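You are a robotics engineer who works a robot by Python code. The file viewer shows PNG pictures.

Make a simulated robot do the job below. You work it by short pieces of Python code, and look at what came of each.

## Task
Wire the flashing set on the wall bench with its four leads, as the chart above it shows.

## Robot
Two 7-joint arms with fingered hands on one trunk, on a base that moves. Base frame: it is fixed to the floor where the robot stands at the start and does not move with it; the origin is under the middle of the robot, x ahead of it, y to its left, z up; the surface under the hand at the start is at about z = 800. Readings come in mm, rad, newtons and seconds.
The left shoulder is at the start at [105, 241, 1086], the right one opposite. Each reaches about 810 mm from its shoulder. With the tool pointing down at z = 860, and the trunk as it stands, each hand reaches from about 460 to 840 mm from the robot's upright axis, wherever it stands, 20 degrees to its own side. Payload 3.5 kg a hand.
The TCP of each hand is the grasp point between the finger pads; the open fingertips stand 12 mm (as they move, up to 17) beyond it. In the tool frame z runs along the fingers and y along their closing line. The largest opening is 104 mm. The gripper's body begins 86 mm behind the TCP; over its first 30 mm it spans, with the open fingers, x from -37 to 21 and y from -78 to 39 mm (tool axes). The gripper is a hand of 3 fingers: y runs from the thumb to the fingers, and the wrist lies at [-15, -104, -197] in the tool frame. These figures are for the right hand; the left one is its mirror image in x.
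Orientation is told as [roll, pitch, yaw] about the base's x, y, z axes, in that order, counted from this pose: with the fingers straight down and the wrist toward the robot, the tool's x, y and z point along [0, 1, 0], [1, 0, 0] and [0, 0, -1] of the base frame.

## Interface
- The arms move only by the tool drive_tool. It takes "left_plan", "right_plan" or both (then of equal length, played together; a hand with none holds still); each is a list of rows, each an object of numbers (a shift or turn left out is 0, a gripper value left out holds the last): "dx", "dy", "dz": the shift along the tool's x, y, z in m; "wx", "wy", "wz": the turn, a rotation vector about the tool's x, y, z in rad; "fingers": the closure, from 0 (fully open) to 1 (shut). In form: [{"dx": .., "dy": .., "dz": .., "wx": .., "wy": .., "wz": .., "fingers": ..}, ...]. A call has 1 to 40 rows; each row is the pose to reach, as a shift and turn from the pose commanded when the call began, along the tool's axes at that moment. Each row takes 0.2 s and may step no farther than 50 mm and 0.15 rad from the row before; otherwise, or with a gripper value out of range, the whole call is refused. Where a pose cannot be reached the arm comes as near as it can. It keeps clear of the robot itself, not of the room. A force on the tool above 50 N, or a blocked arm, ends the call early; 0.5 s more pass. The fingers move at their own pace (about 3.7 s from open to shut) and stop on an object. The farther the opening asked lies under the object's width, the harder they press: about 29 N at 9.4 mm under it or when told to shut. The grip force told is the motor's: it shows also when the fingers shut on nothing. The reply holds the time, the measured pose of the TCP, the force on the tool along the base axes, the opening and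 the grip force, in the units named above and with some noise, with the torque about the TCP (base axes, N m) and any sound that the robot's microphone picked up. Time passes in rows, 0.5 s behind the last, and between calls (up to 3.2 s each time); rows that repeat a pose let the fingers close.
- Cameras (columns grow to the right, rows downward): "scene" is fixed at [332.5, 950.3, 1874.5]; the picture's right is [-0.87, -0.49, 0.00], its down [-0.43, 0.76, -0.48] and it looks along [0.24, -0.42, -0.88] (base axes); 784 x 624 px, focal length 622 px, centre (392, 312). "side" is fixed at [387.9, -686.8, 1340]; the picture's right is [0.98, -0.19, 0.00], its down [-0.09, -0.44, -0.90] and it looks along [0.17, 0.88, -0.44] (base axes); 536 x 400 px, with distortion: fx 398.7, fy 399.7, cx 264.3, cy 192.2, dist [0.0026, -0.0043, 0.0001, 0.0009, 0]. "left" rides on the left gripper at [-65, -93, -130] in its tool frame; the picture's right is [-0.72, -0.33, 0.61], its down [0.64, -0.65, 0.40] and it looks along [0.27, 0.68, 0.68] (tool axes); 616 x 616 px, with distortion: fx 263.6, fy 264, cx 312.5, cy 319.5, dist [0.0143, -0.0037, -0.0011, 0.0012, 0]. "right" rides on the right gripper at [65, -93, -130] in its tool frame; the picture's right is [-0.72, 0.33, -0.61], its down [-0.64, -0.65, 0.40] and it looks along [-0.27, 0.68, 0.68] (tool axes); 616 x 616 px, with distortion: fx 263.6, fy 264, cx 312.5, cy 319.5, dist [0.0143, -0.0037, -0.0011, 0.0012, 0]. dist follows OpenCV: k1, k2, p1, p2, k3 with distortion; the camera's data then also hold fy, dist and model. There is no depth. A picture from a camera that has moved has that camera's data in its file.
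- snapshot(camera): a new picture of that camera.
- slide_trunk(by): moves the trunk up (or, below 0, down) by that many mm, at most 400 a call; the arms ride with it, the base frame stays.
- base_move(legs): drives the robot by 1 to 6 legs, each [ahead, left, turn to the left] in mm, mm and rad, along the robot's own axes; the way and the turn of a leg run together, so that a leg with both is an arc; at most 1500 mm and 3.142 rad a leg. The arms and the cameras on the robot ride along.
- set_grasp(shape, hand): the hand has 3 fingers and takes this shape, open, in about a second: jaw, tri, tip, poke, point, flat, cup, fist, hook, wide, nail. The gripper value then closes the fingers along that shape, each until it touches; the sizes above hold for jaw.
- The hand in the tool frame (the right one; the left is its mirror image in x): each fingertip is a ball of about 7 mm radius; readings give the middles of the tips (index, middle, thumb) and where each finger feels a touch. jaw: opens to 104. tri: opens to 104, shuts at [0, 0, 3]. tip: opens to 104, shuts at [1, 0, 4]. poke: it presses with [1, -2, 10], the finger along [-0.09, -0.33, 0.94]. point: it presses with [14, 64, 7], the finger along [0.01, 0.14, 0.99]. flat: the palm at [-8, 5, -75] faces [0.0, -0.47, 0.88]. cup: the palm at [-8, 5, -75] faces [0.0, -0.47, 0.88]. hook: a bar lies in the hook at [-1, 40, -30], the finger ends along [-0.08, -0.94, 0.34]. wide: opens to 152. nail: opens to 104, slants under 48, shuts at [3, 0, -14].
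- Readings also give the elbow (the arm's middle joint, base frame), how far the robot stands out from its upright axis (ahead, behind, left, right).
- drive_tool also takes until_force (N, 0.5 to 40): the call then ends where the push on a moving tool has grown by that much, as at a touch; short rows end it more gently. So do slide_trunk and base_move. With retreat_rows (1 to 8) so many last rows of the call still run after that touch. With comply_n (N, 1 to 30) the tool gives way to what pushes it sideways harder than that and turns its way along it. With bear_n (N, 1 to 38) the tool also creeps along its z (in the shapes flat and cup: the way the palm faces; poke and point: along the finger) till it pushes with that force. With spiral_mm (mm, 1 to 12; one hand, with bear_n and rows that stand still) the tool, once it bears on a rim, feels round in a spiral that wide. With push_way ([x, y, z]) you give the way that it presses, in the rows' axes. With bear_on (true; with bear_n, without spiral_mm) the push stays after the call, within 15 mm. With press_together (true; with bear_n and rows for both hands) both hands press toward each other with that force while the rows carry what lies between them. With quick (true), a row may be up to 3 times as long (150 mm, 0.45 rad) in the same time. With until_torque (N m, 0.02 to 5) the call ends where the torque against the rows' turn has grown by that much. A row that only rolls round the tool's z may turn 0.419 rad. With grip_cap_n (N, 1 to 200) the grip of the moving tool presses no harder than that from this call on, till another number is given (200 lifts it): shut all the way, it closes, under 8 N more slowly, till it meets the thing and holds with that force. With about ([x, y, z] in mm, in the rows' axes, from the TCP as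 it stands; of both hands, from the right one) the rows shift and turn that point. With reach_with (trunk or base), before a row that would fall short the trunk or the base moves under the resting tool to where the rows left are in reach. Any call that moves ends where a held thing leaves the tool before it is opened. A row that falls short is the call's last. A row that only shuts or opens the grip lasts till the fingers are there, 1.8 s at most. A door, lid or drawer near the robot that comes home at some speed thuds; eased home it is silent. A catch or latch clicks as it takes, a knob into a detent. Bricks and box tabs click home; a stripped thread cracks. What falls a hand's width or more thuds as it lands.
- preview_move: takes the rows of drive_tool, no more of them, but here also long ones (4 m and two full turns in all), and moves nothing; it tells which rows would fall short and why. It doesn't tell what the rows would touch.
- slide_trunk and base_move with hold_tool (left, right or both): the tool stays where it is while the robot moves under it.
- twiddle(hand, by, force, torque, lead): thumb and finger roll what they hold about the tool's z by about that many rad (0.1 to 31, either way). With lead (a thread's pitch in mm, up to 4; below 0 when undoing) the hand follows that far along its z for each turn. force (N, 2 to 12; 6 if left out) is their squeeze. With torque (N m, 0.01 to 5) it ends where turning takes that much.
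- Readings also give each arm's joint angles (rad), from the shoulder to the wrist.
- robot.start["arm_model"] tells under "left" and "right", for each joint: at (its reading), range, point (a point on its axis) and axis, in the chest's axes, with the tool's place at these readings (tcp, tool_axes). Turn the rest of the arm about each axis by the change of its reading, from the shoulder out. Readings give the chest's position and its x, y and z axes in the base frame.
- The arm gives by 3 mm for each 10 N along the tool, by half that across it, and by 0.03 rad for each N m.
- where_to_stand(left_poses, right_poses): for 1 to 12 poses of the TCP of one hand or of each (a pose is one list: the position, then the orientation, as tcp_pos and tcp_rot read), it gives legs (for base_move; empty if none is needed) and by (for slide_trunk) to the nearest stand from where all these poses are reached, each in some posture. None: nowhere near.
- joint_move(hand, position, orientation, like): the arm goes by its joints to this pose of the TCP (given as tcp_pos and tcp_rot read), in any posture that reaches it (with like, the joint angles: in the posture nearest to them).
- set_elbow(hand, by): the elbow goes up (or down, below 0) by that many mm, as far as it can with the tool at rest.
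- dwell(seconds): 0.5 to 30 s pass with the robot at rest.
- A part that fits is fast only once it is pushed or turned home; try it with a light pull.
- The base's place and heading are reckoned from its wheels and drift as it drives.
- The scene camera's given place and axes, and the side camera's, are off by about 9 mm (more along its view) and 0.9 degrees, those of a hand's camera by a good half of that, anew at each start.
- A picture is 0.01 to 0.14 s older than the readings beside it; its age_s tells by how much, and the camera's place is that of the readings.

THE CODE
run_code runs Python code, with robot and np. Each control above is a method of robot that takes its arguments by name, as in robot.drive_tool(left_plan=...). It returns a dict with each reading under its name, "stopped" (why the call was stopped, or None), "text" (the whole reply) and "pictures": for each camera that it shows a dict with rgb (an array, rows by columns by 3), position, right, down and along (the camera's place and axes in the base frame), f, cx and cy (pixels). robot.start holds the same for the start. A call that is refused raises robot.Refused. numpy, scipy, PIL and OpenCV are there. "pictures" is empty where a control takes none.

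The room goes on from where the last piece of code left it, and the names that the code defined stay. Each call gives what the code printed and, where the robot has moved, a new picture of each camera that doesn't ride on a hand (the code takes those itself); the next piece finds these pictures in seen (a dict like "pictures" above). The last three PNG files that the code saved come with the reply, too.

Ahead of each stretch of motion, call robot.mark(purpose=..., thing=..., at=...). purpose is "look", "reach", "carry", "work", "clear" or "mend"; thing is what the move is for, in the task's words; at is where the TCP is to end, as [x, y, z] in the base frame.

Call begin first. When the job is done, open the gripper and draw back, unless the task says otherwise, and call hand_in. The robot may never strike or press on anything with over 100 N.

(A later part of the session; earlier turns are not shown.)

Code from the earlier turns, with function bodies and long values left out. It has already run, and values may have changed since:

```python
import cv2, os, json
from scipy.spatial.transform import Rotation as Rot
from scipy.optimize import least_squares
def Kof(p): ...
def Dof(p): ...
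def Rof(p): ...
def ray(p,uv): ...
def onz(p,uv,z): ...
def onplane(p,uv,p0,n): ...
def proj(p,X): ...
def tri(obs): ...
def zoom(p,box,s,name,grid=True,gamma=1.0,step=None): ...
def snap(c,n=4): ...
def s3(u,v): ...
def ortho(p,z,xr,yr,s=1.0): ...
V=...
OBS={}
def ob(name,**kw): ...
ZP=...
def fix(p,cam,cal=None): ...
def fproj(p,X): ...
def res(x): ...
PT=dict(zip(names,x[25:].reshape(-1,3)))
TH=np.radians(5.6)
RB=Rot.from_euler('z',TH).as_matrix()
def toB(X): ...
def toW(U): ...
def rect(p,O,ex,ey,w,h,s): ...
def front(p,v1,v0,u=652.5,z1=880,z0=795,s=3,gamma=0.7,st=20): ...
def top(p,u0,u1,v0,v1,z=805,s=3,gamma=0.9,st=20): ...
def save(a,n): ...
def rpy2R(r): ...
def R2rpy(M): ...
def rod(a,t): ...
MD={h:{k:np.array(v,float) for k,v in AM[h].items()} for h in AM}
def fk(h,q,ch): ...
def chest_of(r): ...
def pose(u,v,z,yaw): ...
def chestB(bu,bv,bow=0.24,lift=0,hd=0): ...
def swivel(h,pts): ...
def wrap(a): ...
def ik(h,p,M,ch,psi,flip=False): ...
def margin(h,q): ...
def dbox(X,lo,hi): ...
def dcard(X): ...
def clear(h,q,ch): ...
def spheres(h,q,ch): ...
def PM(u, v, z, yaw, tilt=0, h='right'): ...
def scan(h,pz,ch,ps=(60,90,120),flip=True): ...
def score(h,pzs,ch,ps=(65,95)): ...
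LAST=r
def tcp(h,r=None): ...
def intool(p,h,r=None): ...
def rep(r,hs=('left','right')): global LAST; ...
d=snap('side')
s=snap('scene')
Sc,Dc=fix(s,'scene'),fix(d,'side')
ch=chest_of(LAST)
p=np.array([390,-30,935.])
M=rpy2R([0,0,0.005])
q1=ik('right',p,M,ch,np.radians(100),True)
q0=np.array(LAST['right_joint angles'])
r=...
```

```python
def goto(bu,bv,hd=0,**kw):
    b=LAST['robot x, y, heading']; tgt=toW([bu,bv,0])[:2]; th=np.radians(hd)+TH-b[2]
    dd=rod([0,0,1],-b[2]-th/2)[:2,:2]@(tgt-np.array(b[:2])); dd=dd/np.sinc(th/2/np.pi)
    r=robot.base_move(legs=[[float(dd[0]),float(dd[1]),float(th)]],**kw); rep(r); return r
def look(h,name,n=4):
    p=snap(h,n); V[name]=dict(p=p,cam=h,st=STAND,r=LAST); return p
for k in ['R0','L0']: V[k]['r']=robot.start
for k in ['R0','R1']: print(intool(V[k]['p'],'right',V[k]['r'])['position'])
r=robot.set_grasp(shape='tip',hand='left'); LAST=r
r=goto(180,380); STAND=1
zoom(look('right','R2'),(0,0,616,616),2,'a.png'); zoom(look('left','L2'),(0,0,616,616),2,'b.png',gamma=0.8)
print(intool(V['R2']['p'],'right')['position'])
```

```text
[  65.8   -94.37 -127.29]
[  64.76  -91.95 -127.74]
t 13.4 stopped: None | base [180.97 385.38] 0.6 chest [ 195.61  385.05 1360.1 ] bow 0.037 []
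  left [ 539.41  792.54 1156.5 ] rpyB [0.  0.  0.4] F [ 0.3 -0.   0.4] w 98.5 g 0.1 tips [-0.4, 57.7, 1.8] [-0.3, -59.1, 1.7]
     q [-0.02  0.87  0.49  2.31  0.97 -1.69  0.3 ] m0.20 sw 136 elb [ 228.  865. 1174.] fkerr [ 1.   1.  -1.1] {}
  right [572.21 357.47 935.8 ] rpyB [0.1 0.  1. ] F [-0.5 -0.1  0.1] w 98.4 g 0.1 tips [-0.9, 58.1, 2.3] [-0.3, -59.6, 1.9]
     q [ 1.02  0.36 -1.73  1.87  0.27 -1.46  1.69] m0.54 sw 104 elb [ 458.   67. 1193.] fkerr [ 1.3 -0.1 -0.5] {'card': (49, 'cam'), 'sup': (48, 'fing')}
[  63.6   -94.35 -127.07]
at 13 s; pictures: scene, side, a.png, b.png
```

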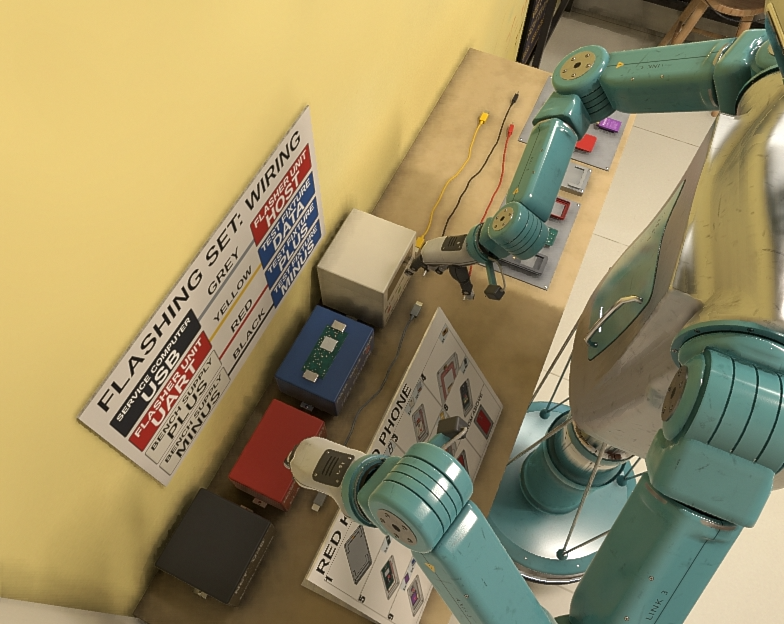

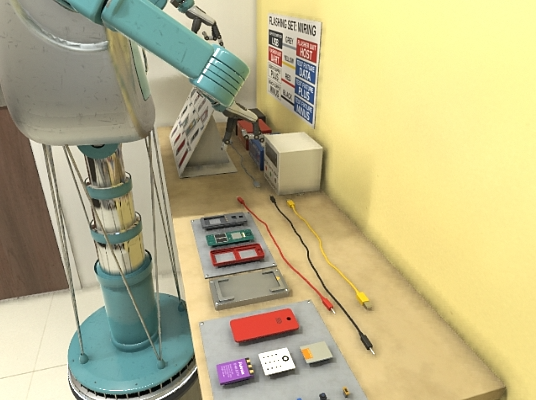

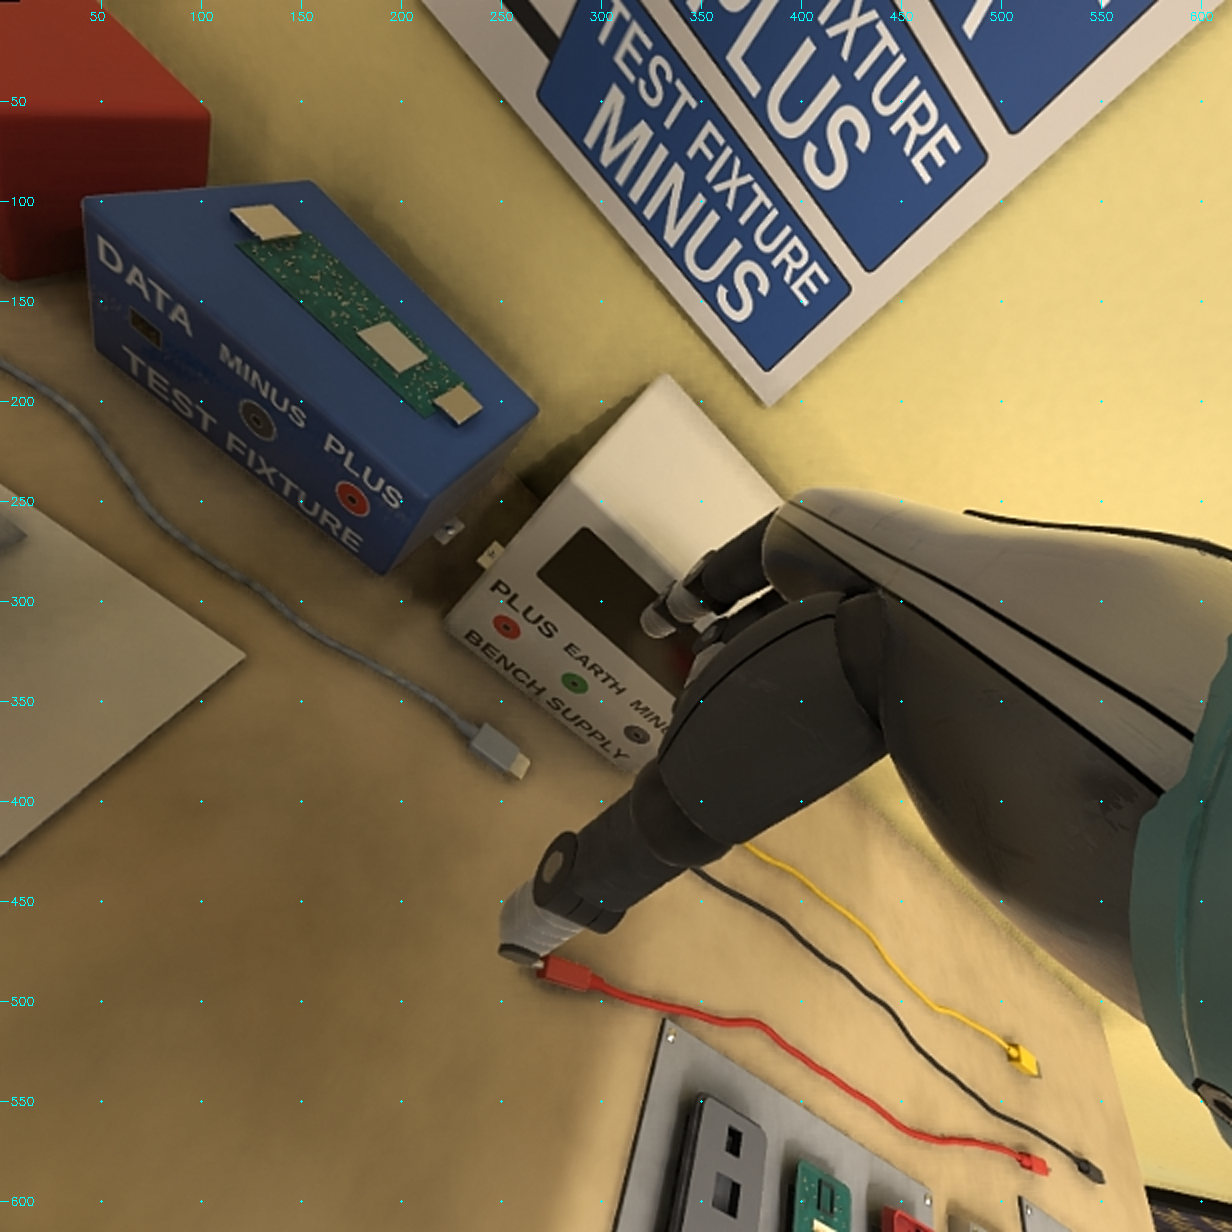

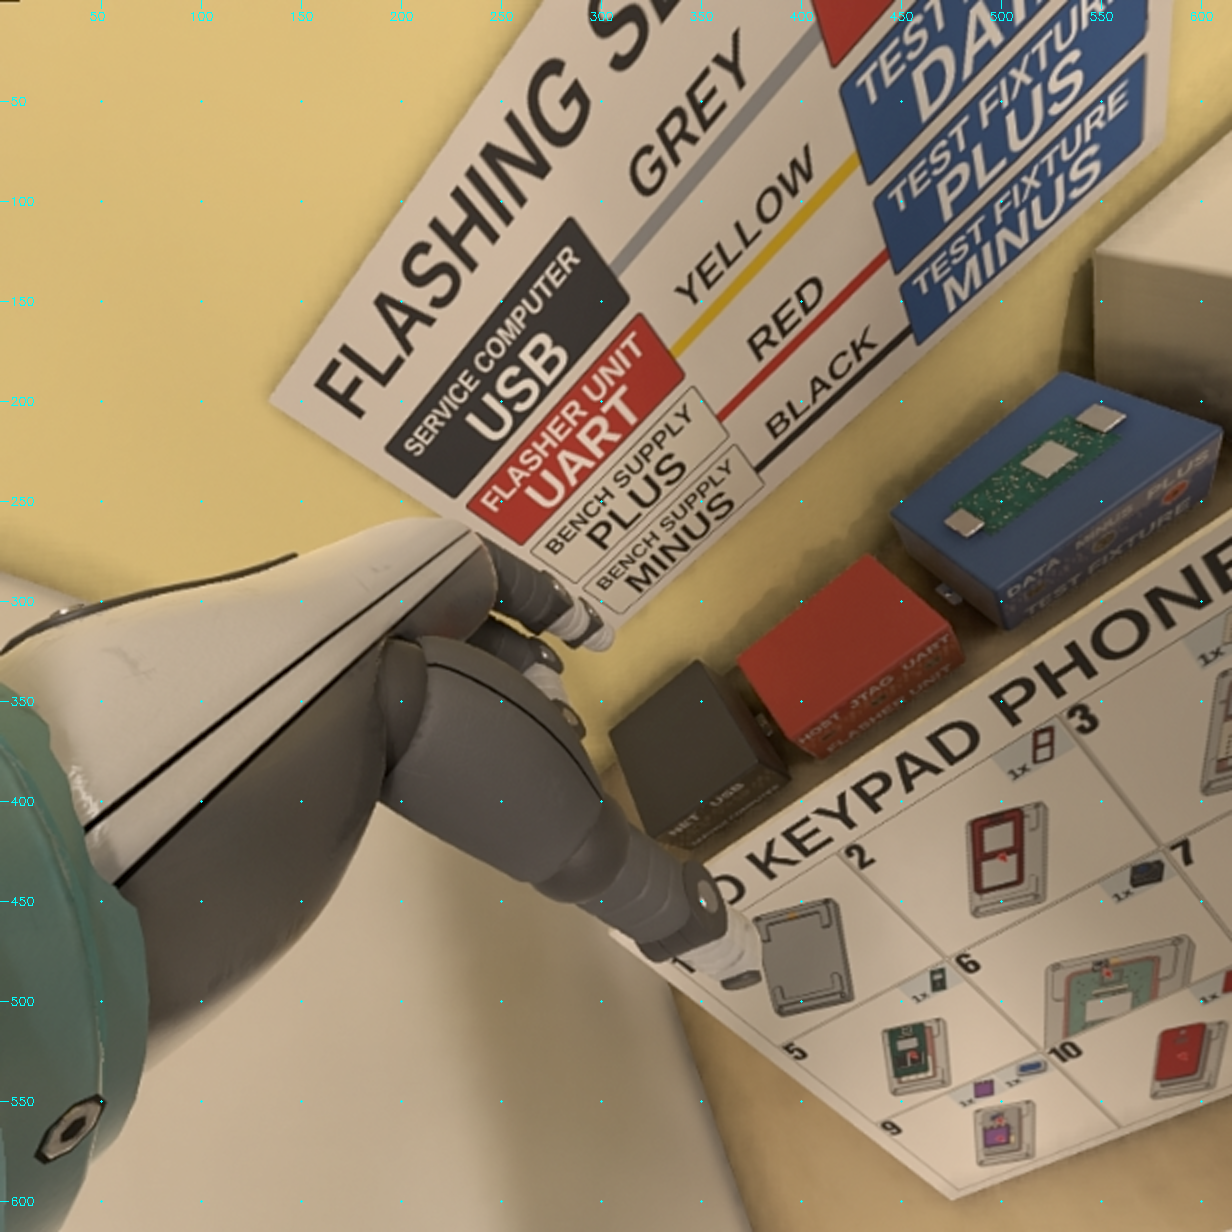

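```python
import scipy.sparse as sp, scipy.sparse.linalg as spl, time
EU,EV,EZ=np.eye(3)
def T4(Rm,t): T=np.eye(4);T[:3,:3]=Rm;T[:3,3]=t;return T
def orth(M): u,_,vt=np.linalg.svd(M); return u@vt
def dT(x): return T4(Rot.from_rotvec(np.array(x[3:6])*.001).as_matrix(),x[:3])
def lg(T): return np.r_[T[:3,3],Rot.from_matrix(T[:3,:3]).as_rotvec()*1000]
TB=T4(RB.T,np.zeros(3)); inv=np.linalg.inv
def camT(p): return T4(orth(Rof(p).T),p['position'])
def withT(p,T): q=dict(p); q['position']=T[:3,3].copy(); q['right'],q['down'],q['along']=T[:3,:3].T; return q
def tcpT(h,r=None):
    r=r or LAST; t,M=tcp(h,r); p,Mf,_,_=fk(h,r[h+'_joint angles'],chest_of(r)); return TB@T4(orth(M+Mf),0.55*t+0.45*p)
MOUNT0={h:inv(tcpT(h,robot.start))@TB@camT(V[h[0].upper()+'0']['p']) for h in MD}
MOUNT={h:inv(tcpT(h,robot.start))@TB@camT(fix(V[h[0].upper()+'0']['p'],h)) for h in MD}
ST={0:np.zeros(3),1:np.zeros(3)}; DZ=0.
def stT(s,dz): return T4(rod([0,0,1],s[2]*.001),[s[0],s[1],dz])
def predT(v): return stT(ST[v['st']],DZ)@tcpT(v['cam'],v['r'])@MOUNT[v['cam']]
def initview(n):
    v=V[n]; v['T']=predT(v) if v['st'] is not None else TB@camT(fix(v['p'],v['cam']))
    v['g']=np.sqrt(v['p']['rgb'].astype(np.float32)/255); v['m']=handmask(v['cam'],v['g'].shape[:2])
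def cv_(n): return withT(V[n]['p'],V[n]['T'])
def handmask(c,shape):
    m=np.ones(shape,np.uint8)
    if c in MD:
        poly=np.array([(616,262),(480,245),(395,238),(340,275),(312,305),(315,345),(280,385),(243,450),(245,485),(280,490),(320,465),(440,400),(500,475),(562,520),(575,565),(616,600)])
        if c=='left': poly=np.c_[633-poly[:,0],poly[:,1]+10]; poly[[0,-1],0]=-5; poly[-1,1]=680
        cv2.fillPoly(m,[poly.astype(np.int32)],0)
    return m
cn=np.array([-np.sin(np.radians(60)),0,np.cos(np.radians(60))]); cu=np.array([.5,0,.866])
PLANES={'sup':(np.array([650,413,935.]),-EV,-EZ,146,133),'fix':(np.array([650,606,872.]),-EV,-EZ,150,70),'fl':(np.array([650,794,872.]),-EV,-EZ,150,70),'pc':(np.array([650,953,872.]),-EV,-EZ,127,70),
 'chart':(np.array([790,800,1270.]),-EV,-EZ,440,310),'card':(np.array([534,884,1061.]),-EV,-cu,416,294),'tab':(np.array([790,1030,800.5]),-EV,-EU,1450,450),'pcb':(np.array([720,585,880.]),-EV,-EU,110,42)}
BOXES=[([651,267,800],[782,413,936]),([651,456,800],[750,606,875]),([651,644,800],[750,794,875]),([651,826,800],[780,953,875])]
def occl(o,X):
    pts=X+(o-X)*np.linspace(0,1,250)[:,None]; pts=pts[np.linalg.norm(pts-X,axis=1)>12]
    if any((dbox(pts,*b)==0).any() for b in BOXES): return True
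    return (dcard(pts)<0).any()
def rays(p,uv):
    n=cv2.undistortPoints(uv.reshape(-1,1,2).astype(float),Kof(p),Dof(p))[:,0]; return (np.c_[n,np.ones(len(n))]@Rof(p)).reshape(uv.shape[:-1]+(3,))
def resol(p,X,n):
    uv=fproj(p,X); g=uv+np.array([[0,0],[1,0],[0,1.]]); d=rays(p,g); Y=p['position']+d*(((X-p['position'])@n)/(d@n))[:,None]
    return np.linalg.svd(Y[1:]-Y[0])[1]
def visible(n,X,nr,b=12):
    p=cv_(n); o=p['position']
    if (X-o)@p['along']<0.45*np.linalg.norm(X-o) or (o-X)@nr<0.2*np.linalg.norm(X-o): return None
    uv=fproj(p,X); H,W=V[n]['m'].shape
    if not(b<uv[0]<W-b-1 and b<uv[1]<H-b-1): return None
    i,j=int(uv[1]),int(uv[0])
    if not V[n]['m'][i-6:i+7,j-6:j+7].all() or occl(o,X): return None
    return uv
FE=[]
def propose(n,planes=None):
    v=V[n]; p=cv_(n); g=v['g'].mean(2); c=cv2.goodFeaturesToTrack(cv2.GaussianBlur(g,(0,0),0.8),900,0.004,9,mask=v['m'],blockSize=5)[:,0]; k=0
    for uv in c:
        for pn,(O,ex,ey,w,h) in PLANES.items():
            if planes and pn not in planes: continue
            nr=np.cross(ey,ex); X=onplane(p,uv,O,nr); a,b=(X-O)@ex,(X-O)@ey
            if not(6<a<w-6 and 6<b<h-6) or visible(n,X,nr) is None: continue
            if pn=='tab': continue
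            rs=resol(p,X,nr); rr_=np.sqrt(rs[0]*rs[1]); sep=30 if pn in('chart','card') else 10
            if any(f['pl']==pn and np.linalg.norm(f['X']-X)<sep and f['res']<1.8*rr_ for f in FE): continue
            FE.append(dict(pl=pn,X=X,n=nr,src=n,res=rr_,obs={n:np.array(uv,float)})); k+=1; break
    return k
def match(f,n,rad=6,hw=7):
    ps=cv_(f['src']); X=onplane(ps,f['obs'][f['src']],f['X'],f['n']); uv=visible(n,X,f['n'],hw+rad+2)
    if uv is None: return None
    p=cv_(n); rs=resol(p,X,f['n']); ratio=np.sqrt(rs[0]*rs[1])/f['res']
    if not 0.45<ratio<3.5: return None
    o=(np.arange((2*hw+1)*3)-1)/3-hw; g=uv+np.stack(np.meshgrid(o,o),-1); d=rays(p,g); Y=p['position']+d*(((X-p['position'])@f['n'])/(d@f['n']))[...,None]
    s=fproj(ps,Y).astype(np.float32); t=cv2.remap(V[f['src']]['g'],s[...,0],s[...,1],cv2.INTER_LINEAR,borderMode=cv2.BORDER_REPLICATE)
    if ratio>1.2: t=cv2.GaussianBlur(t,(0,0),1.3)
    t=cv2.resize(t,(2*hw+1,2*hw+1),interpolation=cv2.INTER_AREA); c=np.round(uv).astype(int); w=V[n]['g'][c[1]-hw-rad:c[1]+hw+rad+1,c[0]-hw-rad:c[0]+hw+rad+1]
    if ratio<0.8: w=cv2.GaussianBlur(w,(0,0),0.5/ratio)
    m=cv2.matchTemplate(w,t,cv2.TM_CCOEFF_NORMED); i,j=np.unravel_index(m.argmax(),m.shape)
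    if m[i,j]<0.78 or min(i,j)==0 or max(i,j)==2*rad: return None
    gx,gy=(m[i,j+1]-m[i,j-1])/2,(m[i+1,j]-m[i-1,j])/2; hxy=(m[i+1,j+1]+m[i-1,j-1]-m[i+1,j-1]-m[i-1,j+1])/4
    Hh=np.array([[m[i,j+1]+m[i,j-1]-2*m[i,j],hxy],[hxy,m[i+1,j]+m[i-1,j]-2*m[i,j]]])
    if np.linalg.eigvalsh(Hh).max()>-0.012: return None
    e=-np.linalg.solve(Hh,[gx,gy])
    return c+np.array([j,i])-rad+e if np.abs(e).max()<1.2 else None
def matchall(n,rad=6,only=None):
    k=0
    for f in FE:
        if f['src'] in(None,n) or (only and f['src']!=only): continue
        uv=match(f,n,rad); f['obs'].pop(n,None)
        if uv is not None: f['obs'][n]=uv;k+=1
    return k
for n in V: initview(n)
ob('scA',R1=(85,154.7),R2=(335,517.8)); ob('scB',R1=(266.3,290.5),R2=(463.7,599.5)); ob('scD',R1=(211,387.3)); ob('scF',R1=(306.3,472.5)); ob('scG',R1=(439.3,540.7)); ob('scE',R1=(340.5,329))
ob('minus',R1=(69.7,22),R2=(318,366.5)); ob('earth',R2=(286.8,341)); ob('plus',R2=(252.7,313)); ob('fplus',R2=(175.7,248.5),L2=(587.5,245.5)); ob('sup_bfr',R1=(94,79.5)); ob('card_bbr',R2=(122.5,327.5))
ob('sup_tfl',R2=(286,240)); ob('sup_tbl',R2=(332,186),L2=(546,125)); ob('chart_br',R2=(384,203),L2=(582,65)); ob('card_tl',L2=(305,466)); ob('card_2',L2=(429,428)); ob('card_6',L2=(483,482)); ob('card_5',L2=(397,526.5))
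for n,o in OBS.items():
    FE.append(dict(pl='man',name=n,X=toB(PT[n]),src=None,res=9,obs={k:np.array(u,float) for k,u in o.items()},zp=ZP.get(n),sig=0.8))
for n in ['R1','R2','L2']: print(n,[(f['name'],(f['obs'][n]-fproj(cv_(n),f['X'])).round(1).tolist()) for f in FE if n in f['obs']])
POFF={k:0. for k in PLANES}
def ba(iters=6,verbose=True):
    global DZ
    vs=list(V); fs=[f for f in FE if len(f['obs'])>=2]; sts=list(ST); pls=list(PLANES)
    iv={n:6*i for i,n in enumerate(vs)}; k=6*len(vs); im={'left':k,'right':k+6}; k+=12; ist={s:k+3*i for i,s in enumerate(sts)}; k+=3*len(sts); idz=k; k+=1; ipl={s:k+i for i,s in enumerate(pls)}; k+=len(pls); i0=k; N=k+3*len(fs)
    for n in vs:
        if V[n]['st'] is not None and 'tT' not in V[n]: V[n]['tT']=tcpT(V[n]['cam'],V[n]['r'])
    for it in range(iters):
        I=[];J=[];A=[];Rr=[];m=0; stat={}
        def add(r,blocks):
            nonlocal m
            r=np.atleast_1d(r)
            for c,B in blocks:
                B=np.asarray(B,float).reshape(len(r),-1); I.append(np.repeat(np.arange(len(r))+m,B.shape[1])); J.append((np.zeros((len(r),1),int)+np.reshape(c,(-1,1))+np.arange(B.shape[1])).ravel()); A.append(B.ravel())
            Rr.append(r); m+=len(r)
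        for n in vs:
            ids=[i for i,f in enumerate(fs) if n in f['obs']]; v=V[n]
            if ids:
                X=np.array([fs[i]['X'] for i in ids]); U=np.array([fs[i]['obs'][n] for i in ids]); sg=np.array([fs[i].get('sig',0.3) for i in ids]); p=cv_(n); u0=fproj(p,X); e=u0-U
                en=np.linalg.norm(e,axis=1); w=1/sg/np.sqrt(1+(en/sg/(2 if it>1 else 10))**2); stat[n]=(len(ids),round(float(np.median(en)),2))
                Jc=np.stack([(fproj(withT(v['p'],v['T']@dT(np.eye(6)[a]*.01)),X)-u0)/.01 for a in range(6)],-1); Jx=np.stack([(fproj(p,X+np.eye(3)[a]*.01)-u0)/.01 for a in range(3)],-1)
                add((e*w[:,None]).ravel(),[(iv[n],Jc*w[:,None,None]),(np.repeat(i0+3*np.array(ids),2),Jx*w[:,None,None])])
            if v['st'] is not None:
                W=1/np.array([.8,.8,.8,1.5,1.5,1.5]); h=v['cam']
                fn=lambda x:W*lg(inv(stT(ST[v['st']]+x[12:15],DZ+x[15])@v['tT']@MOUNT[h]@dT(x[6:12]))@v['T']@dT(x[:6]))
                r0=fn(np.zeros(16)); Jn=np.stack([(fn(np.eye(16)[a]*.01)-r0)/.01 for a in range(16)],1); v['kin']=r0/W
                add(r0,[(iv[n],Jn[:,:6]),(im[h],Jn[:,6:12]),(ist[v['st']],Jn[:,12:15]),(idz,Jn[:,15:])])
            else:
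                W=1/np.array([8,8,12,14,14,14.]); add(W*lg(inv(TB@camT(v['p']))@v['T']),[(iv[n],np.diag(W))])
        for h in MD:
            W=1/np.array([3.5,3.5,6,7,7,7.]); add(W*lg(inv(MOUNT0[h])@MOUNT[h]),[(im[h],np.diag(W))])
        for h,Xt,uv,sg in TIPOBS:
            p0=V[h[0].upper()+'0']['p']; fn=lambda x:(fproj(withT(p0,MOUNT[h]@dT(x)),Xt)-uv)/sg; r0=fn(np.zeros(6)); add(r0,[(im[h],np.stack([(fn(np.eye(6)[a]*.01)-r0)/.01 for a in range(6)],1))])
        for s in sts: W=1/np.array([30,1 if s==0 else 30,30.]); add(W*ST[s],[(ist[s],np.diag(W))])
        add(DZ/5,[(idz,[1/5])])
        for s in pls: W=10 if s=='fix' else 0.2; add(POFF[s]*W,[(ipl[s],[W])])
        for i,f in enumerate(fs):
            c=i0+3*i
            if f['pl']=='man':
                if f.get('zp') is not None: add((f['X'][2]-800-f['zp'])/.7,[(c,EZ/.7)])
                add(np.zeros(3),[(c,np.eye(3)*.01)])
            else:
                e=(f['X']-PLANES[f['pl']][0])@f['n']-POFF[f['pl']]; w=1/(4 if f['pl'] in('card','pcb') else .5); add(e*w,[(c,f['n']*w),(ipl[f['pl']],[-w])])
        Jm=sp.csr_matrix((np.concatenate(A),(np.concatenate(I),np.concatenate(J))),shape=(m,N)); r=np.concatenate(Rr); x=-spl.spsolve((Jm.T@Jm+1e-6*sp.eye(N)).tocsc(),Jm.T@r)
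        for n in vs: V[n]['T']=V[n]['T']@dT(x[iv[n]:iv[n]+6])
        for h in MD: MOUNT[h]=MOUNT[h]@dT(x[im[h]:im[h]+6])
        for s in sts: ST[s]=ST[s]+x[ist[s]:ist[s]+3]
        DZ+=x[idz]
        for s in pls: POFF[s]+=x[ipl[s]]
        for i,f in enumerate(fs): f['X']=f['X']+x[i0+3*i:i0+3*i+3]
    if verbose:
        print('ba',len(fs),dict(list(stat.items())[-8:]),'step %.2f'%np.abs(x[:i0]).max()); print(' ST',dict(list(ST.items())[-3:]),'DZ %.2f'%DZ,{k:round(float(o),1) for k,o in POFF.items()}); print(' mount',{h:np.r_[MOUNT[h][:3,3],lg(inv(MOUNT0[h])@MOUNT[h])[3:]] for h in MD}); print(' kin',{n:V[n]['kin'].round(1) for n in vs[-4:] if 'kin' in V[n]})
TIPOBS=[]
t0=time.time(); ba()
for n in ['R2','L2','R1','R0','L0','S']: print(n,propose(n),end=' ')
for n in V: print(n,matchall(n,5),end=' ')
ba(); print(time.time()-t0)
```

```text
R1 [('sup_bfr', [3.5, 6.3]), ('scA', [2.5, 3.6]), ('scB', [1.0, 2.0]), ('scD', [0.7, 1.0]), ('scE', [0.4, 2.4]), ('scF', [0.7, 1.0]), ('scG', [1.1, 2.8]), ('minus', [4.3, 6.2])]
R2 [('sup_tfl', [-9.4, -4.5]), ('sup_tbl', [-6.4, -6.3]), ('scA', [-5.5, -3.6]), ('scB', [-2.4, -2.7]), ('minus', [-4.7, -4.6]), ('earth', [-5.2, -4.7]), ('plus', [-5.9, -4.2]), ('fplus', [-8.8, -5.8]), ('card_bbr', [-7.0, -5.6]), ('chart_br', [-2.0, -5.1])]
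L2 [('sup_tbl', [-6.7, 6.2]), ('fplus', [-5.0, 5.8]), ('card_tl', [-5.0, 6.4]), ('card_2', [-6.5, 6.8]), ('card_5', [-5.2, 6.2]), ('card_6', [-6.8, 6.3]), ('chart_br', [-0.5, -2.8])]
ba 31 {'S': (25, 0.29), 'D': (21, 0.32), 'L0': (25, 0.26), 'R0': (16, 0.28), 'R1': (8, 0.29), 'R2': (10, 0.23), 'L2': (7, 0.27)} step 0.19
 ST {0: array([  1.43,  -0.06, -10.86]), 1: array([ -0.56,  -4.86, -13.37])} DZ 0.14 {'sup': 0.0, 'fix': 0.0, 'fl': 0.0, 'pc': 0.0, 'chart': 0.0, 'card': 0.0, 'tab': 0.0, 'pcb': 0.0}
 mount {'left': array([ -64.71,  -92.29, -128.35,   -5.91,   -7.98,   -4.64]), 'right': array([  63.95,  -96.45, -127.99,    0.19,   -0.66,    9.39])}
 kin {'R0': array([ 0.2,  0.4,  0.2, -1.5,  1.1,  0.2]), 'R1': array([-0.1, -0.6, -0.3,  2. , -0.9, -0.1]), 'R2': array([-0. ,  0.3,  0. , -0.4, -0.2,  0.3]), 'L2': array([-0.1,  0. ,  0.2, -0.4, -0.5, -0.2])}
R2 60 L2 80 R1 5 R0 7 L0 25 S 30 S 71 D 13 L0 39 R0 5 R1 1 R2 1 L2 5 ba 140 {'S': (98, 0.1), 'D': (34, 0.23), 'L0': (86, 0.06), 'R0': (28, 0.15), 'R1': (14, 0.14), 'R2': (35, 0.04), 'L2': (61, 0.05)} step 0.03
 ST {0: array([-0.21, -0.08, -6.87]), 1: array([-1.93, -5.53, -8.36])} DZ 0.38 {'sup': -0.8, 'fix': 0.0, 'fl': 0.0, 'pc': 0.0, 'chart': -2.4, 'card': 0.5, 'tab': 0.0, 'pcb': -2.0}
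 mount {'left': array([ -65.1 ,  -91.79, -129.13,   -8.82,   -6.08,   -4.2 ]), 'right': array([  64.03,  -97.26, -127.6 ,    0.74,   -1.19,    8.89])}
 kin {'R0': array([ 0.1,  0.3,  0.3, -1.6,  1.4,  0.8]), 'R1': array([-0.1, -0.7, -0.4,  2.4, -1.1, -0.3]), 'R2': array([-0. ,  0.4,  0. , -0.8, -0.3, -0. ]), 'L2': array([-0.2,  0. ,  0.3, -0.5,  0.4, -0.7])}
1.4272723197937012
at 13 s; pictures: none, as the robot has not moved
```

```python
def over(p,box,s,lines=(),circ=(),gamma=0.7,grid=True):
    a=zoom(p,box,s,'/tmp/x.png',grid=grid,gamma=gamma); o=np.array([max(int(box[0]),0),max(int(box[1]),0)])
    f=lambda X:((fproj(p,X)-o+0.5)*s*16).round().astype(np.int32)
    for ln in lines: cv2.polylines(a,[f(np.array(ln))],False,(0,255,0),1,cv2.LINE_AA,4)
    for X,rad in circ:
        d=X-p['position']; d/=np.linalg.norm(d); e1=np.cross(d,[0,0,1.]); e1/=np.linalg.norm(e1); e2=np.cross(d,e1); t=np.linspace(0,2*np.pi,40)[:,None]
        cv2.polylines(a,[f(X+rad*(np.cos(t)*e1+np.sin(t)*e2))],False,(255,0,255),1,cv2.LINE_AA,4)
    return a
def around(p,X,w=30,s=10,**kw):
    c=fproj(p,X).round(); return over(p,(c[0]-w,c[1]-w,c[0]+w,c[1]+w),s,**kw)
def hcat(l):
    H=max(a.shape[0] for a in l); return np.hstack([np.pad(a,((0,H-a.shape[0]),(0,4),(0,0))) for a in l])
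def vcat(l):
    W=max(a.shape[1] for a in l); return np.vstack([np.pad(a,((0,4),(0,W-a.shape[1]),(0,0))) for a in l])
rows=[]
for n,tp in [('R2',[[-0.4,58.1,2.7],[0,-59.2,2.1]]),('L2',[[0,57.9,2.3],[0,-59,1.9]])]:
    p=withT(V[n]['p'],MOUNT[V[n]['cam']]); rows.append(hcat([around(p,np.array(X),35,8,circ=[(np.array(X),7)]) for X in tp]))
save(vcat(rows),'a.png')
save(vcat([top(cv_('R2'),580,655,320,410,z=804.5,s=10,st=10,gamma=.7),front(cv_('R2'),610,270,u=650,s=4)]),'b.png')
save(hcat([over(cv_('R2'),(215,345,280,400),12),over(cv_('R1'),(65,65,180,140),7)]),'c.png')
for f in FE:
    if f['pl']=='man': print(f['name'],f['X'].round(1),end=';')
```

```text
sup_tfr [653.5 265.3 935.4];sup_tbr [781.9 265.5 936.4];sup_tfl [650.7 410.9 936.9];sup_tbl [784.7 412.1 936.2];sup_bfr [654.1 266.3 799.8];sup_bfl [654.2 411.4 800.1];scA [539.5 187.5 803.2];scB [539.8 -44.6 802.8];scC [392.3 187.2 802.9];scD [391.9 -44.9 802.9];scE [ 569.6 -175.8  802.7];scF [ 361.9 -176.4  803. ];scG [ 360.9 -409.3  803. ];scH [ 568.8 -409.1  803. ];minus [650.9 291.8 839. ];earth [650.6 339.6 839.2];plus [651.9 387.4 837.5];fplus [650.9 481.8 839.8];yelL [667.8 200.9 804.8];yelR [ 672.1 -200.3  804.8];greyR [610.6 351.1 804.4];greyL [612.4 748.8 804.5];card_bfr [385.2 466.3 804.7];card_tl [ 535.2  883.2 1061.8];card_1 [ 515.2  870.3 1029.3];card_2 [ 515.   769.3 1029. ];card_5 [471.3 870.2 954.1];card_6 [471.2 769.7 953.6];card_10 [428.5 766.3 877.6];card_bbr [575.7 465.4 802. ];chart_br [793.3 357.4 963.4];
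at 13 s; pictures: b.png, x.png, c.png
```

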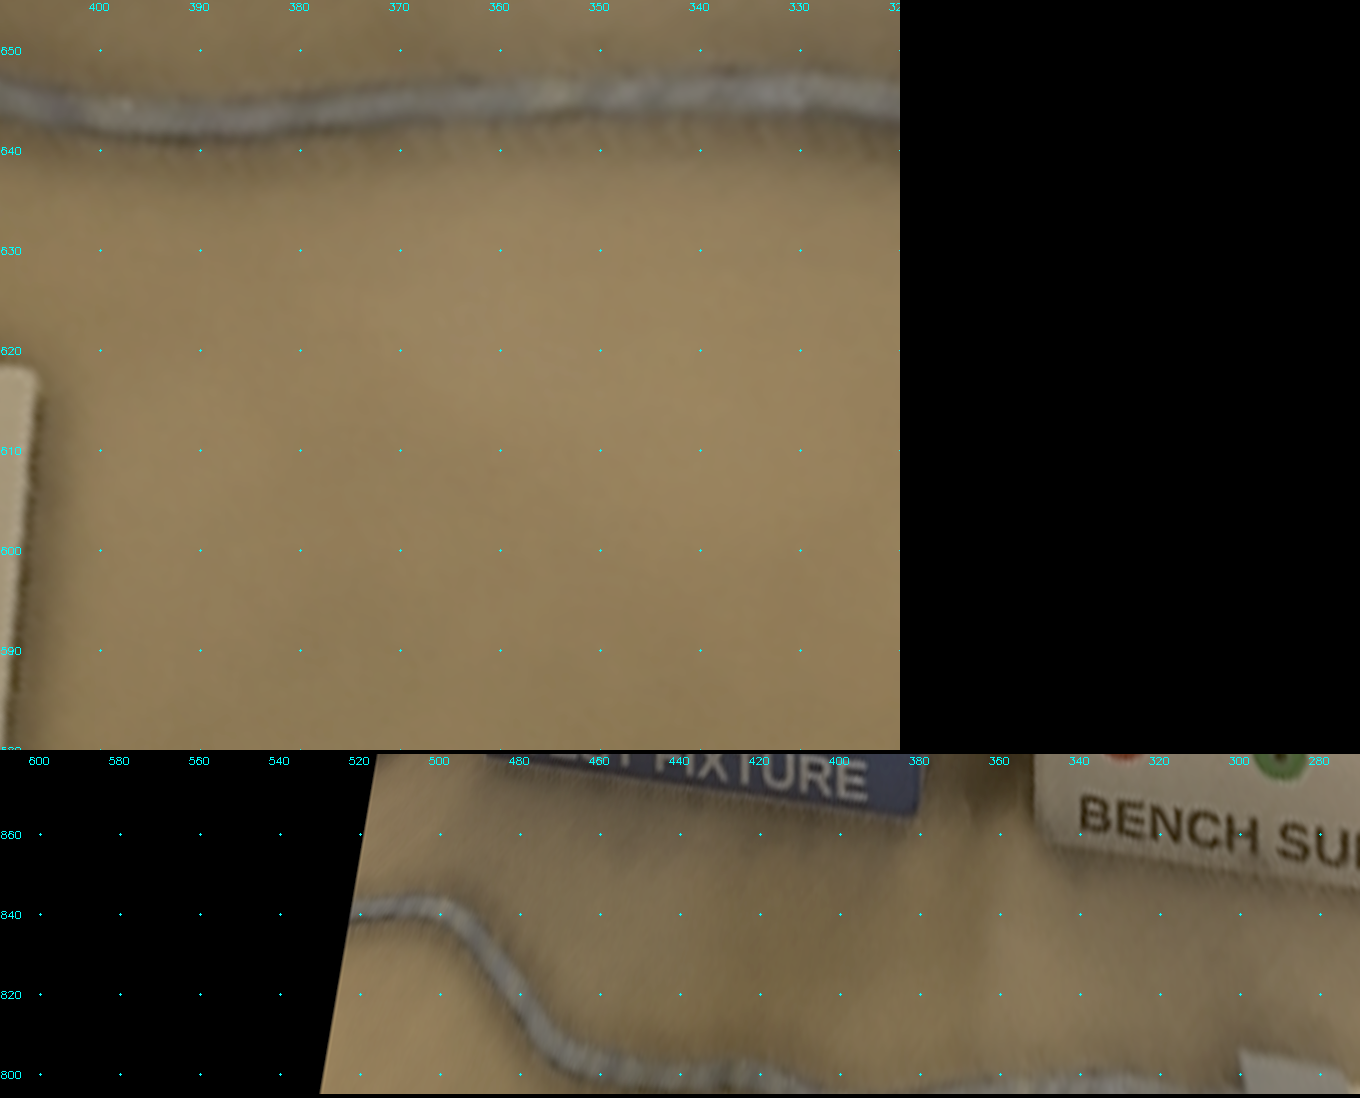

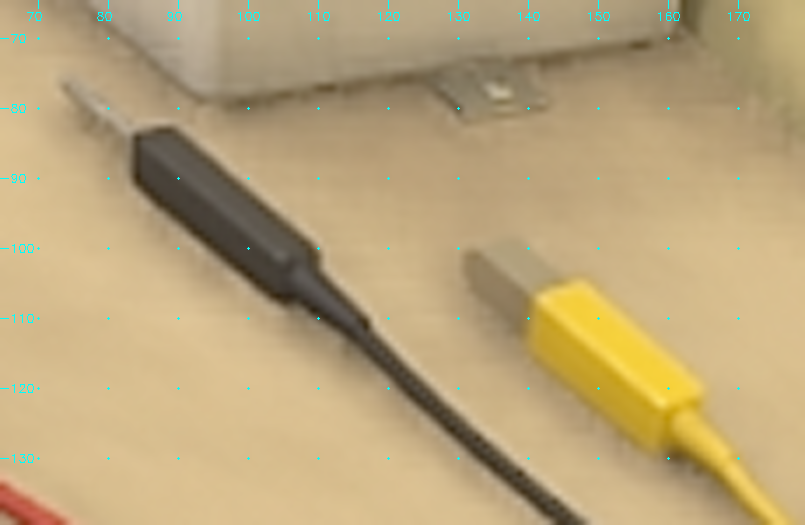

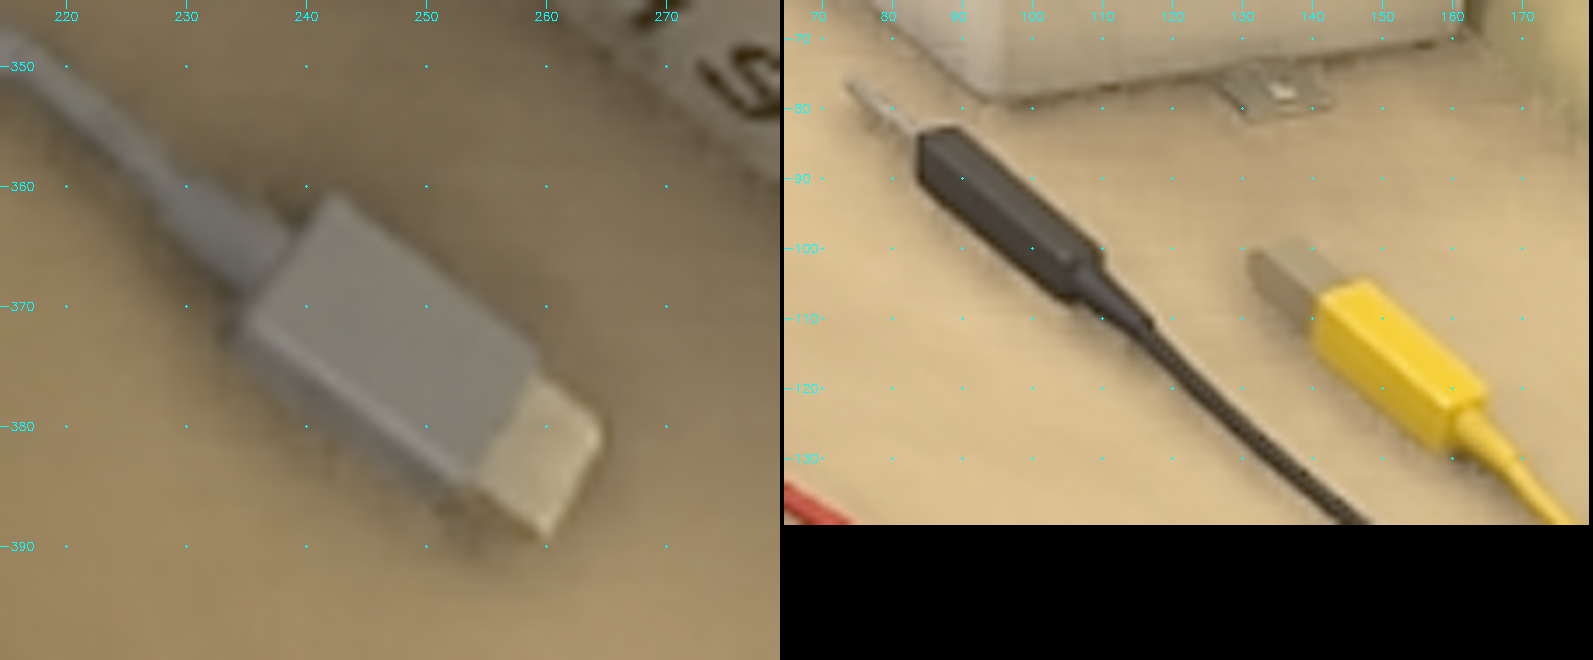

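```python
_zoom0=zoom
def zoomA(p,box,s,grid=True,gamma=1.0):
    rgb=p['rgb']; x0,y0,x1,y1=[int(v) for v in box]; x0=max(x0,0);y0=max(y0,0)
    a=cv2.resize(rgb[y0:y1,x0:x1].astype(np.float32),None,fx=s,fy=s,interpolation=cv2.INTER_CUBIC); a=(np.clip(a/255,0,1)**gamma*255).astype(np.uint8).copy()
    if grid:
        st=10 if s>=6 else 20 if s>=3 else 50
        for x in range((x0//st+1)*st,x1,st):
            u=int((x-x0+0.5)*s); cv2.putText(a,str(x),(u-12,12),0,0.4,(0,255,255),1)
            for y in range((y0//st+1)*st,y1,st): cv2.circle(a,(u,int((y-y0+0.5)*s)),1,(0,255,255),-1)
        for y in range((y0//st+1)*st,y1,st): cv2.putText(a,str(y),(2,int((y-y0+0.5)*s)+4),0,0.4,(0,255,255),1)
    return a
def over(p,box,s,lines=(),circ=(),gamma=0.7,grid=True):
    a=zoomA(p,box,s,grid,gamma); o=np.array([max(int(box[0]),0),max(int(box[1]),0)])
    f=lambda X:((fproj(p,X)-o+0.5)*s*16).round().astype(np.int32)
    for ln in lines: cv2.polylines(a,[f(np.array(ln))],False,(0,255,0),1,cv2.LINE_AA,4)
    for X,rad in circ:
        X=np.array(X,float); d=X-p['position']; d/=np.linalg.norm(d); e1=np.cross(d,[0,0,1.]); e1/=np.linalg.norm(e1); e2=np.cross(d,e1); t=np.linspace(0,2*np.pi,40)[:,None]
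        cv2.polylines(a,[f(X+rad*(np.cos(t)*e1+np.sin(t)*e2))],False,(255,0,255),1,cv2.LINE_AA,4)
    return a
_top,_front=top,front
def top(p,*a,**k): return _top(withT(p,inv(TB)@camT(p)),*a,**k)
def front(p,*a,**k): return _front(withT(p,inv(TB)@camT(p)),*a,**k)
# plug frame: origin at the middle of the shoulder, x toward the nose, z up
DIM={'usb':np.array([26,16,9,12,12,4.5]),'ban':np.array([26,10,10,14,4,4.])}
def boxfaces(x0,x1,w,h):
    c=lambda i,j,k:[(x0,x1)[i],(j-.5)*w,(k-.5)*h]; F=[]
    for s in(0,1):
        F+= [(np.array([c(s,0,0),c(s,1,0),c(s,1,1),c(s,0,1)]),EU*(2*s-1)),(np.array([c(0,s,0),c(1,s,0),c(1,s,1),c(0,s,1)]),EV*(2*s-1)),(np.array([c(0,0,s),c(1,0,s),c(1,1,s),c(0,1,s)]),EZ*(2*s-1))]
    return F
def ap(T,X): return np.asarray(X,float)@T[:3,:3].T+T[:3,3]
_t=np.linspace(0,2*np.pi,16,endpoint=False)
def ring(x,r): return np.c_[np.full(16,x),r*np.cos(_t),r*np.sin(_t)]
def plugpolys(p,T,kind,dim=None):
    Lb,W,H,l,w,h=DIM[kind] if dim is None else dim; o=ap(inv(T),p['position']); vis=lambda F:[f for f,n in F if (o-f[0])@n>0]
    body=vis(boxfaces(-Lb,0,W,H)); nose=vis(boxfaces(0,l,w,h)[1:]) if kind=='usb' else [np.r_[ring(0,w/2),ring(l-1,w/2),ring(l,w/4)]]
    rel=[np.r_[ring(-Lb,3.3),ring(-Lb-10,2.3)]]
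    return [ap(T,f) for f in (nose+body+rel if o[0]<-Lb else rel+body+nose if o[0]>0 else nose+rel+body)]
def pluglines(p,T,kind): return [np.r_[f,f[:1]] for f in plugpolys(p,T,kind) if len(f)==4]+([ap(T,[[0,0,0],[DIM[kind][3],0,0]])] if kind=='ban' else [])
def plugT(u,v,yaw,kind,dim=None,z=None): return T4(rod(EZ,np.radians(yaw)),[u,v,(800+(DIM[kind] if dim is None else dim)[2]/2) if z is None else z])
def cover(uv,G,sig):
    hull=cv2.convexHull(uv.astype(np.float32),returnPoints=False)[:,0]; q=uv[hull]; c=q.mean(0); out=np.ones(G.shape[:2]); dd=[]
    for a,b in zip(q,np.roll(q,-1,0)):
        n=np.array([b[1]-a[1],a[0]-b[0]]); n/=np.linalg.norm(n)+1e-9; n*=np.sign((c-a)@n); dd.append((G-a)@n)
    return np.clip(np.min(dd,0)*2+.5,0,1)
def plugres(p,T,kind,box,dim=None,mask=None,sig=0.6,shadow=True):
    x0,y0,x1,y1=box; G=np.stack(np.meshgrid(np.arange(x0-.25,x1-.5,.5),np.arange(y0-.25,y1-.5,.5)),-1); Cs=[]; bg=np.ones(G.shape[:2])
    for f in plugpolys(p,T,kind,dim):
        c=cover(fproj(p,f),G,sig); Cs=[k*(1-c) for k in Cs]+[c]; bg=bg*(1-c)
    gx,gy=(G[...,0]-x0)/(x1-x0),(G[...,1]-y0)/(y1-y0); Cs+=[bg,bg*gx,bg*gy]
    if shadow:
        Lb,W,H=(DIM[kind] if dim is None else dim)[:3]; sh=cover(fproj(p,ap(T,boxfaces(-Lb-3,8,W,H)[2][0])),G,sig); k=p['f']/np.linalg.norm(T[:3,3]-p['position'])
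        Cs.append(bg*cv2.GaussianBlur(sh,(0,0),8*k))
    A=np.stack([cv2.resize(cv2.GaussianBlur(c,(0,0),sig*2),(x1-x0,y1-y0),interpolation=cv2.INTER_AREA) for c in Cs],-1)[mask]; b=p['rgb'][y0:y1,x0:x1].astype(float)[mask]
    return (A@np.linalg.solve(A.T@A+1e-3*np.eye(A.shape[1]),A.T@b)-b).ravel()
def plugbox(p,T,kind,pad=4,hm=None):
    Lb,W,H,l=DIM[kind][:4]; uv=fproj(p,ap(T,np.vstack([f for f,n in boxfaces(-Lb-3,l,W,H)]))); lo=np.maximum(np.floor(uv.min(0))-pad,0).astype(int); hi=np.minimum(np.ceil(uv.max(0))+pad+1,p['rgb'].shape[1::-1]).astype(int)
    m=np.zeros(p['rgb'].shape[:2],np.uint8); cv2.fillConvexPoly(m,cv2.convexHull(uv.round().astype(np.int32)),1); m=cv2.dilate(m,cv2.getStructuringElement(cv2.MORPH_ELLIPSE,(2*pad+1,2*pad+1)))
    if hm is not None: m=m*hm
    return (lo[0],lo[1],hi[0],hi[1]),m[lo[1]:hi[1],lo[0]:hi[0]]>0
def fitplug(ns,x0,kind,dims=False,hm=None):
    x=np.array(list(x0)+(list(DIM[kind][:4]) if dims else []),float); ps=[cv_(n) for n in ns]
    for pad in (6,3):
        bx=[plugbox(p,plugT(*x[:3],kind),kind,pad,hm) for p in ps]
        def fn(y):
            dm=np.r_[y[3:],DIM[kind][4:]] if dims else None
            return np.concatenate([plugres(p,plugT(*y[:3],kind,dm),kind,b,dm,m,0.75 if V[n]['cam']=='left' else 0.45) for n,p,(b,m) in zip(ns,ps,bx)])
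        x=least_squares(fn,x,jac=lambda y:np.stack([(fn(y+e*.1)-fn(y-e*.1))/.2 for e in np.eye(len(y))],1),loss='soft_l1',f_scale=8,max_nfev=25).x
    return x
def showplug(n,x,kind,w=30,s=8): p=cv_(n); T=plugT(*x[:3],kind); return around(p,ap(T,[-8,0,0]),w,s,lines=pluglines(p,T,kind))
print(fitplug(['R2'],[610,338,-90],'usb',True),fitplug(['R1'],[667,214,90],'usb',True),fitplug(['R0'],[667,214,90],'usb',True))
print(fitplug(['R1'],[628,256,90],'ban',True),fitplug(['R0'],[628,256,90],'ban',True),fitplug(['L0'],[628,256,90],'ban',True),fitplug(['L0'],[535,275,100],'ban',True))
rows=[]
for n,tp in [('R2',[[-0.4,58.1,2.7],[0,-59.2,2.1]]),('L2',[[0,57.9,2.3],[0,-59,1.9]])]:
    p=withT(V[n]['p'],MOUNT[V[n]['cam']]); rows.append(hcat([around(p,np.array(X),35,8,circ=[(np.array(X),7)]) for X in tp]))
save(vcat(rows),'a.png')
save(vcat([top(cv_('R2'),580,655,320,410,z=809,s=10,st=10,gamma=.7),front(cv_('R2'),610,270,u=650,s=4)]),'b.png')
```

```text
[610.01 337.08 -90.68  25.09  15.55   5.29   8.62] [668.63 213.87  90.74  25.75  15.73   8.45  13.02] [668.01 213.58  90.34  25.34  14.73   7.99  13.01]
[626.71 254.35  88.56  27.51   8.38   8.67  13.46] [627.7  255.15  89.51  26.55   9.2    7.62  13.84] [628.98 256.27  87.72  26.25  10.08   5.47   7.57] [535.36 275.34 101.04  26.76  10.12   5.41  10.3 ]
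at 13 s; pictures: a.png, b.png
```

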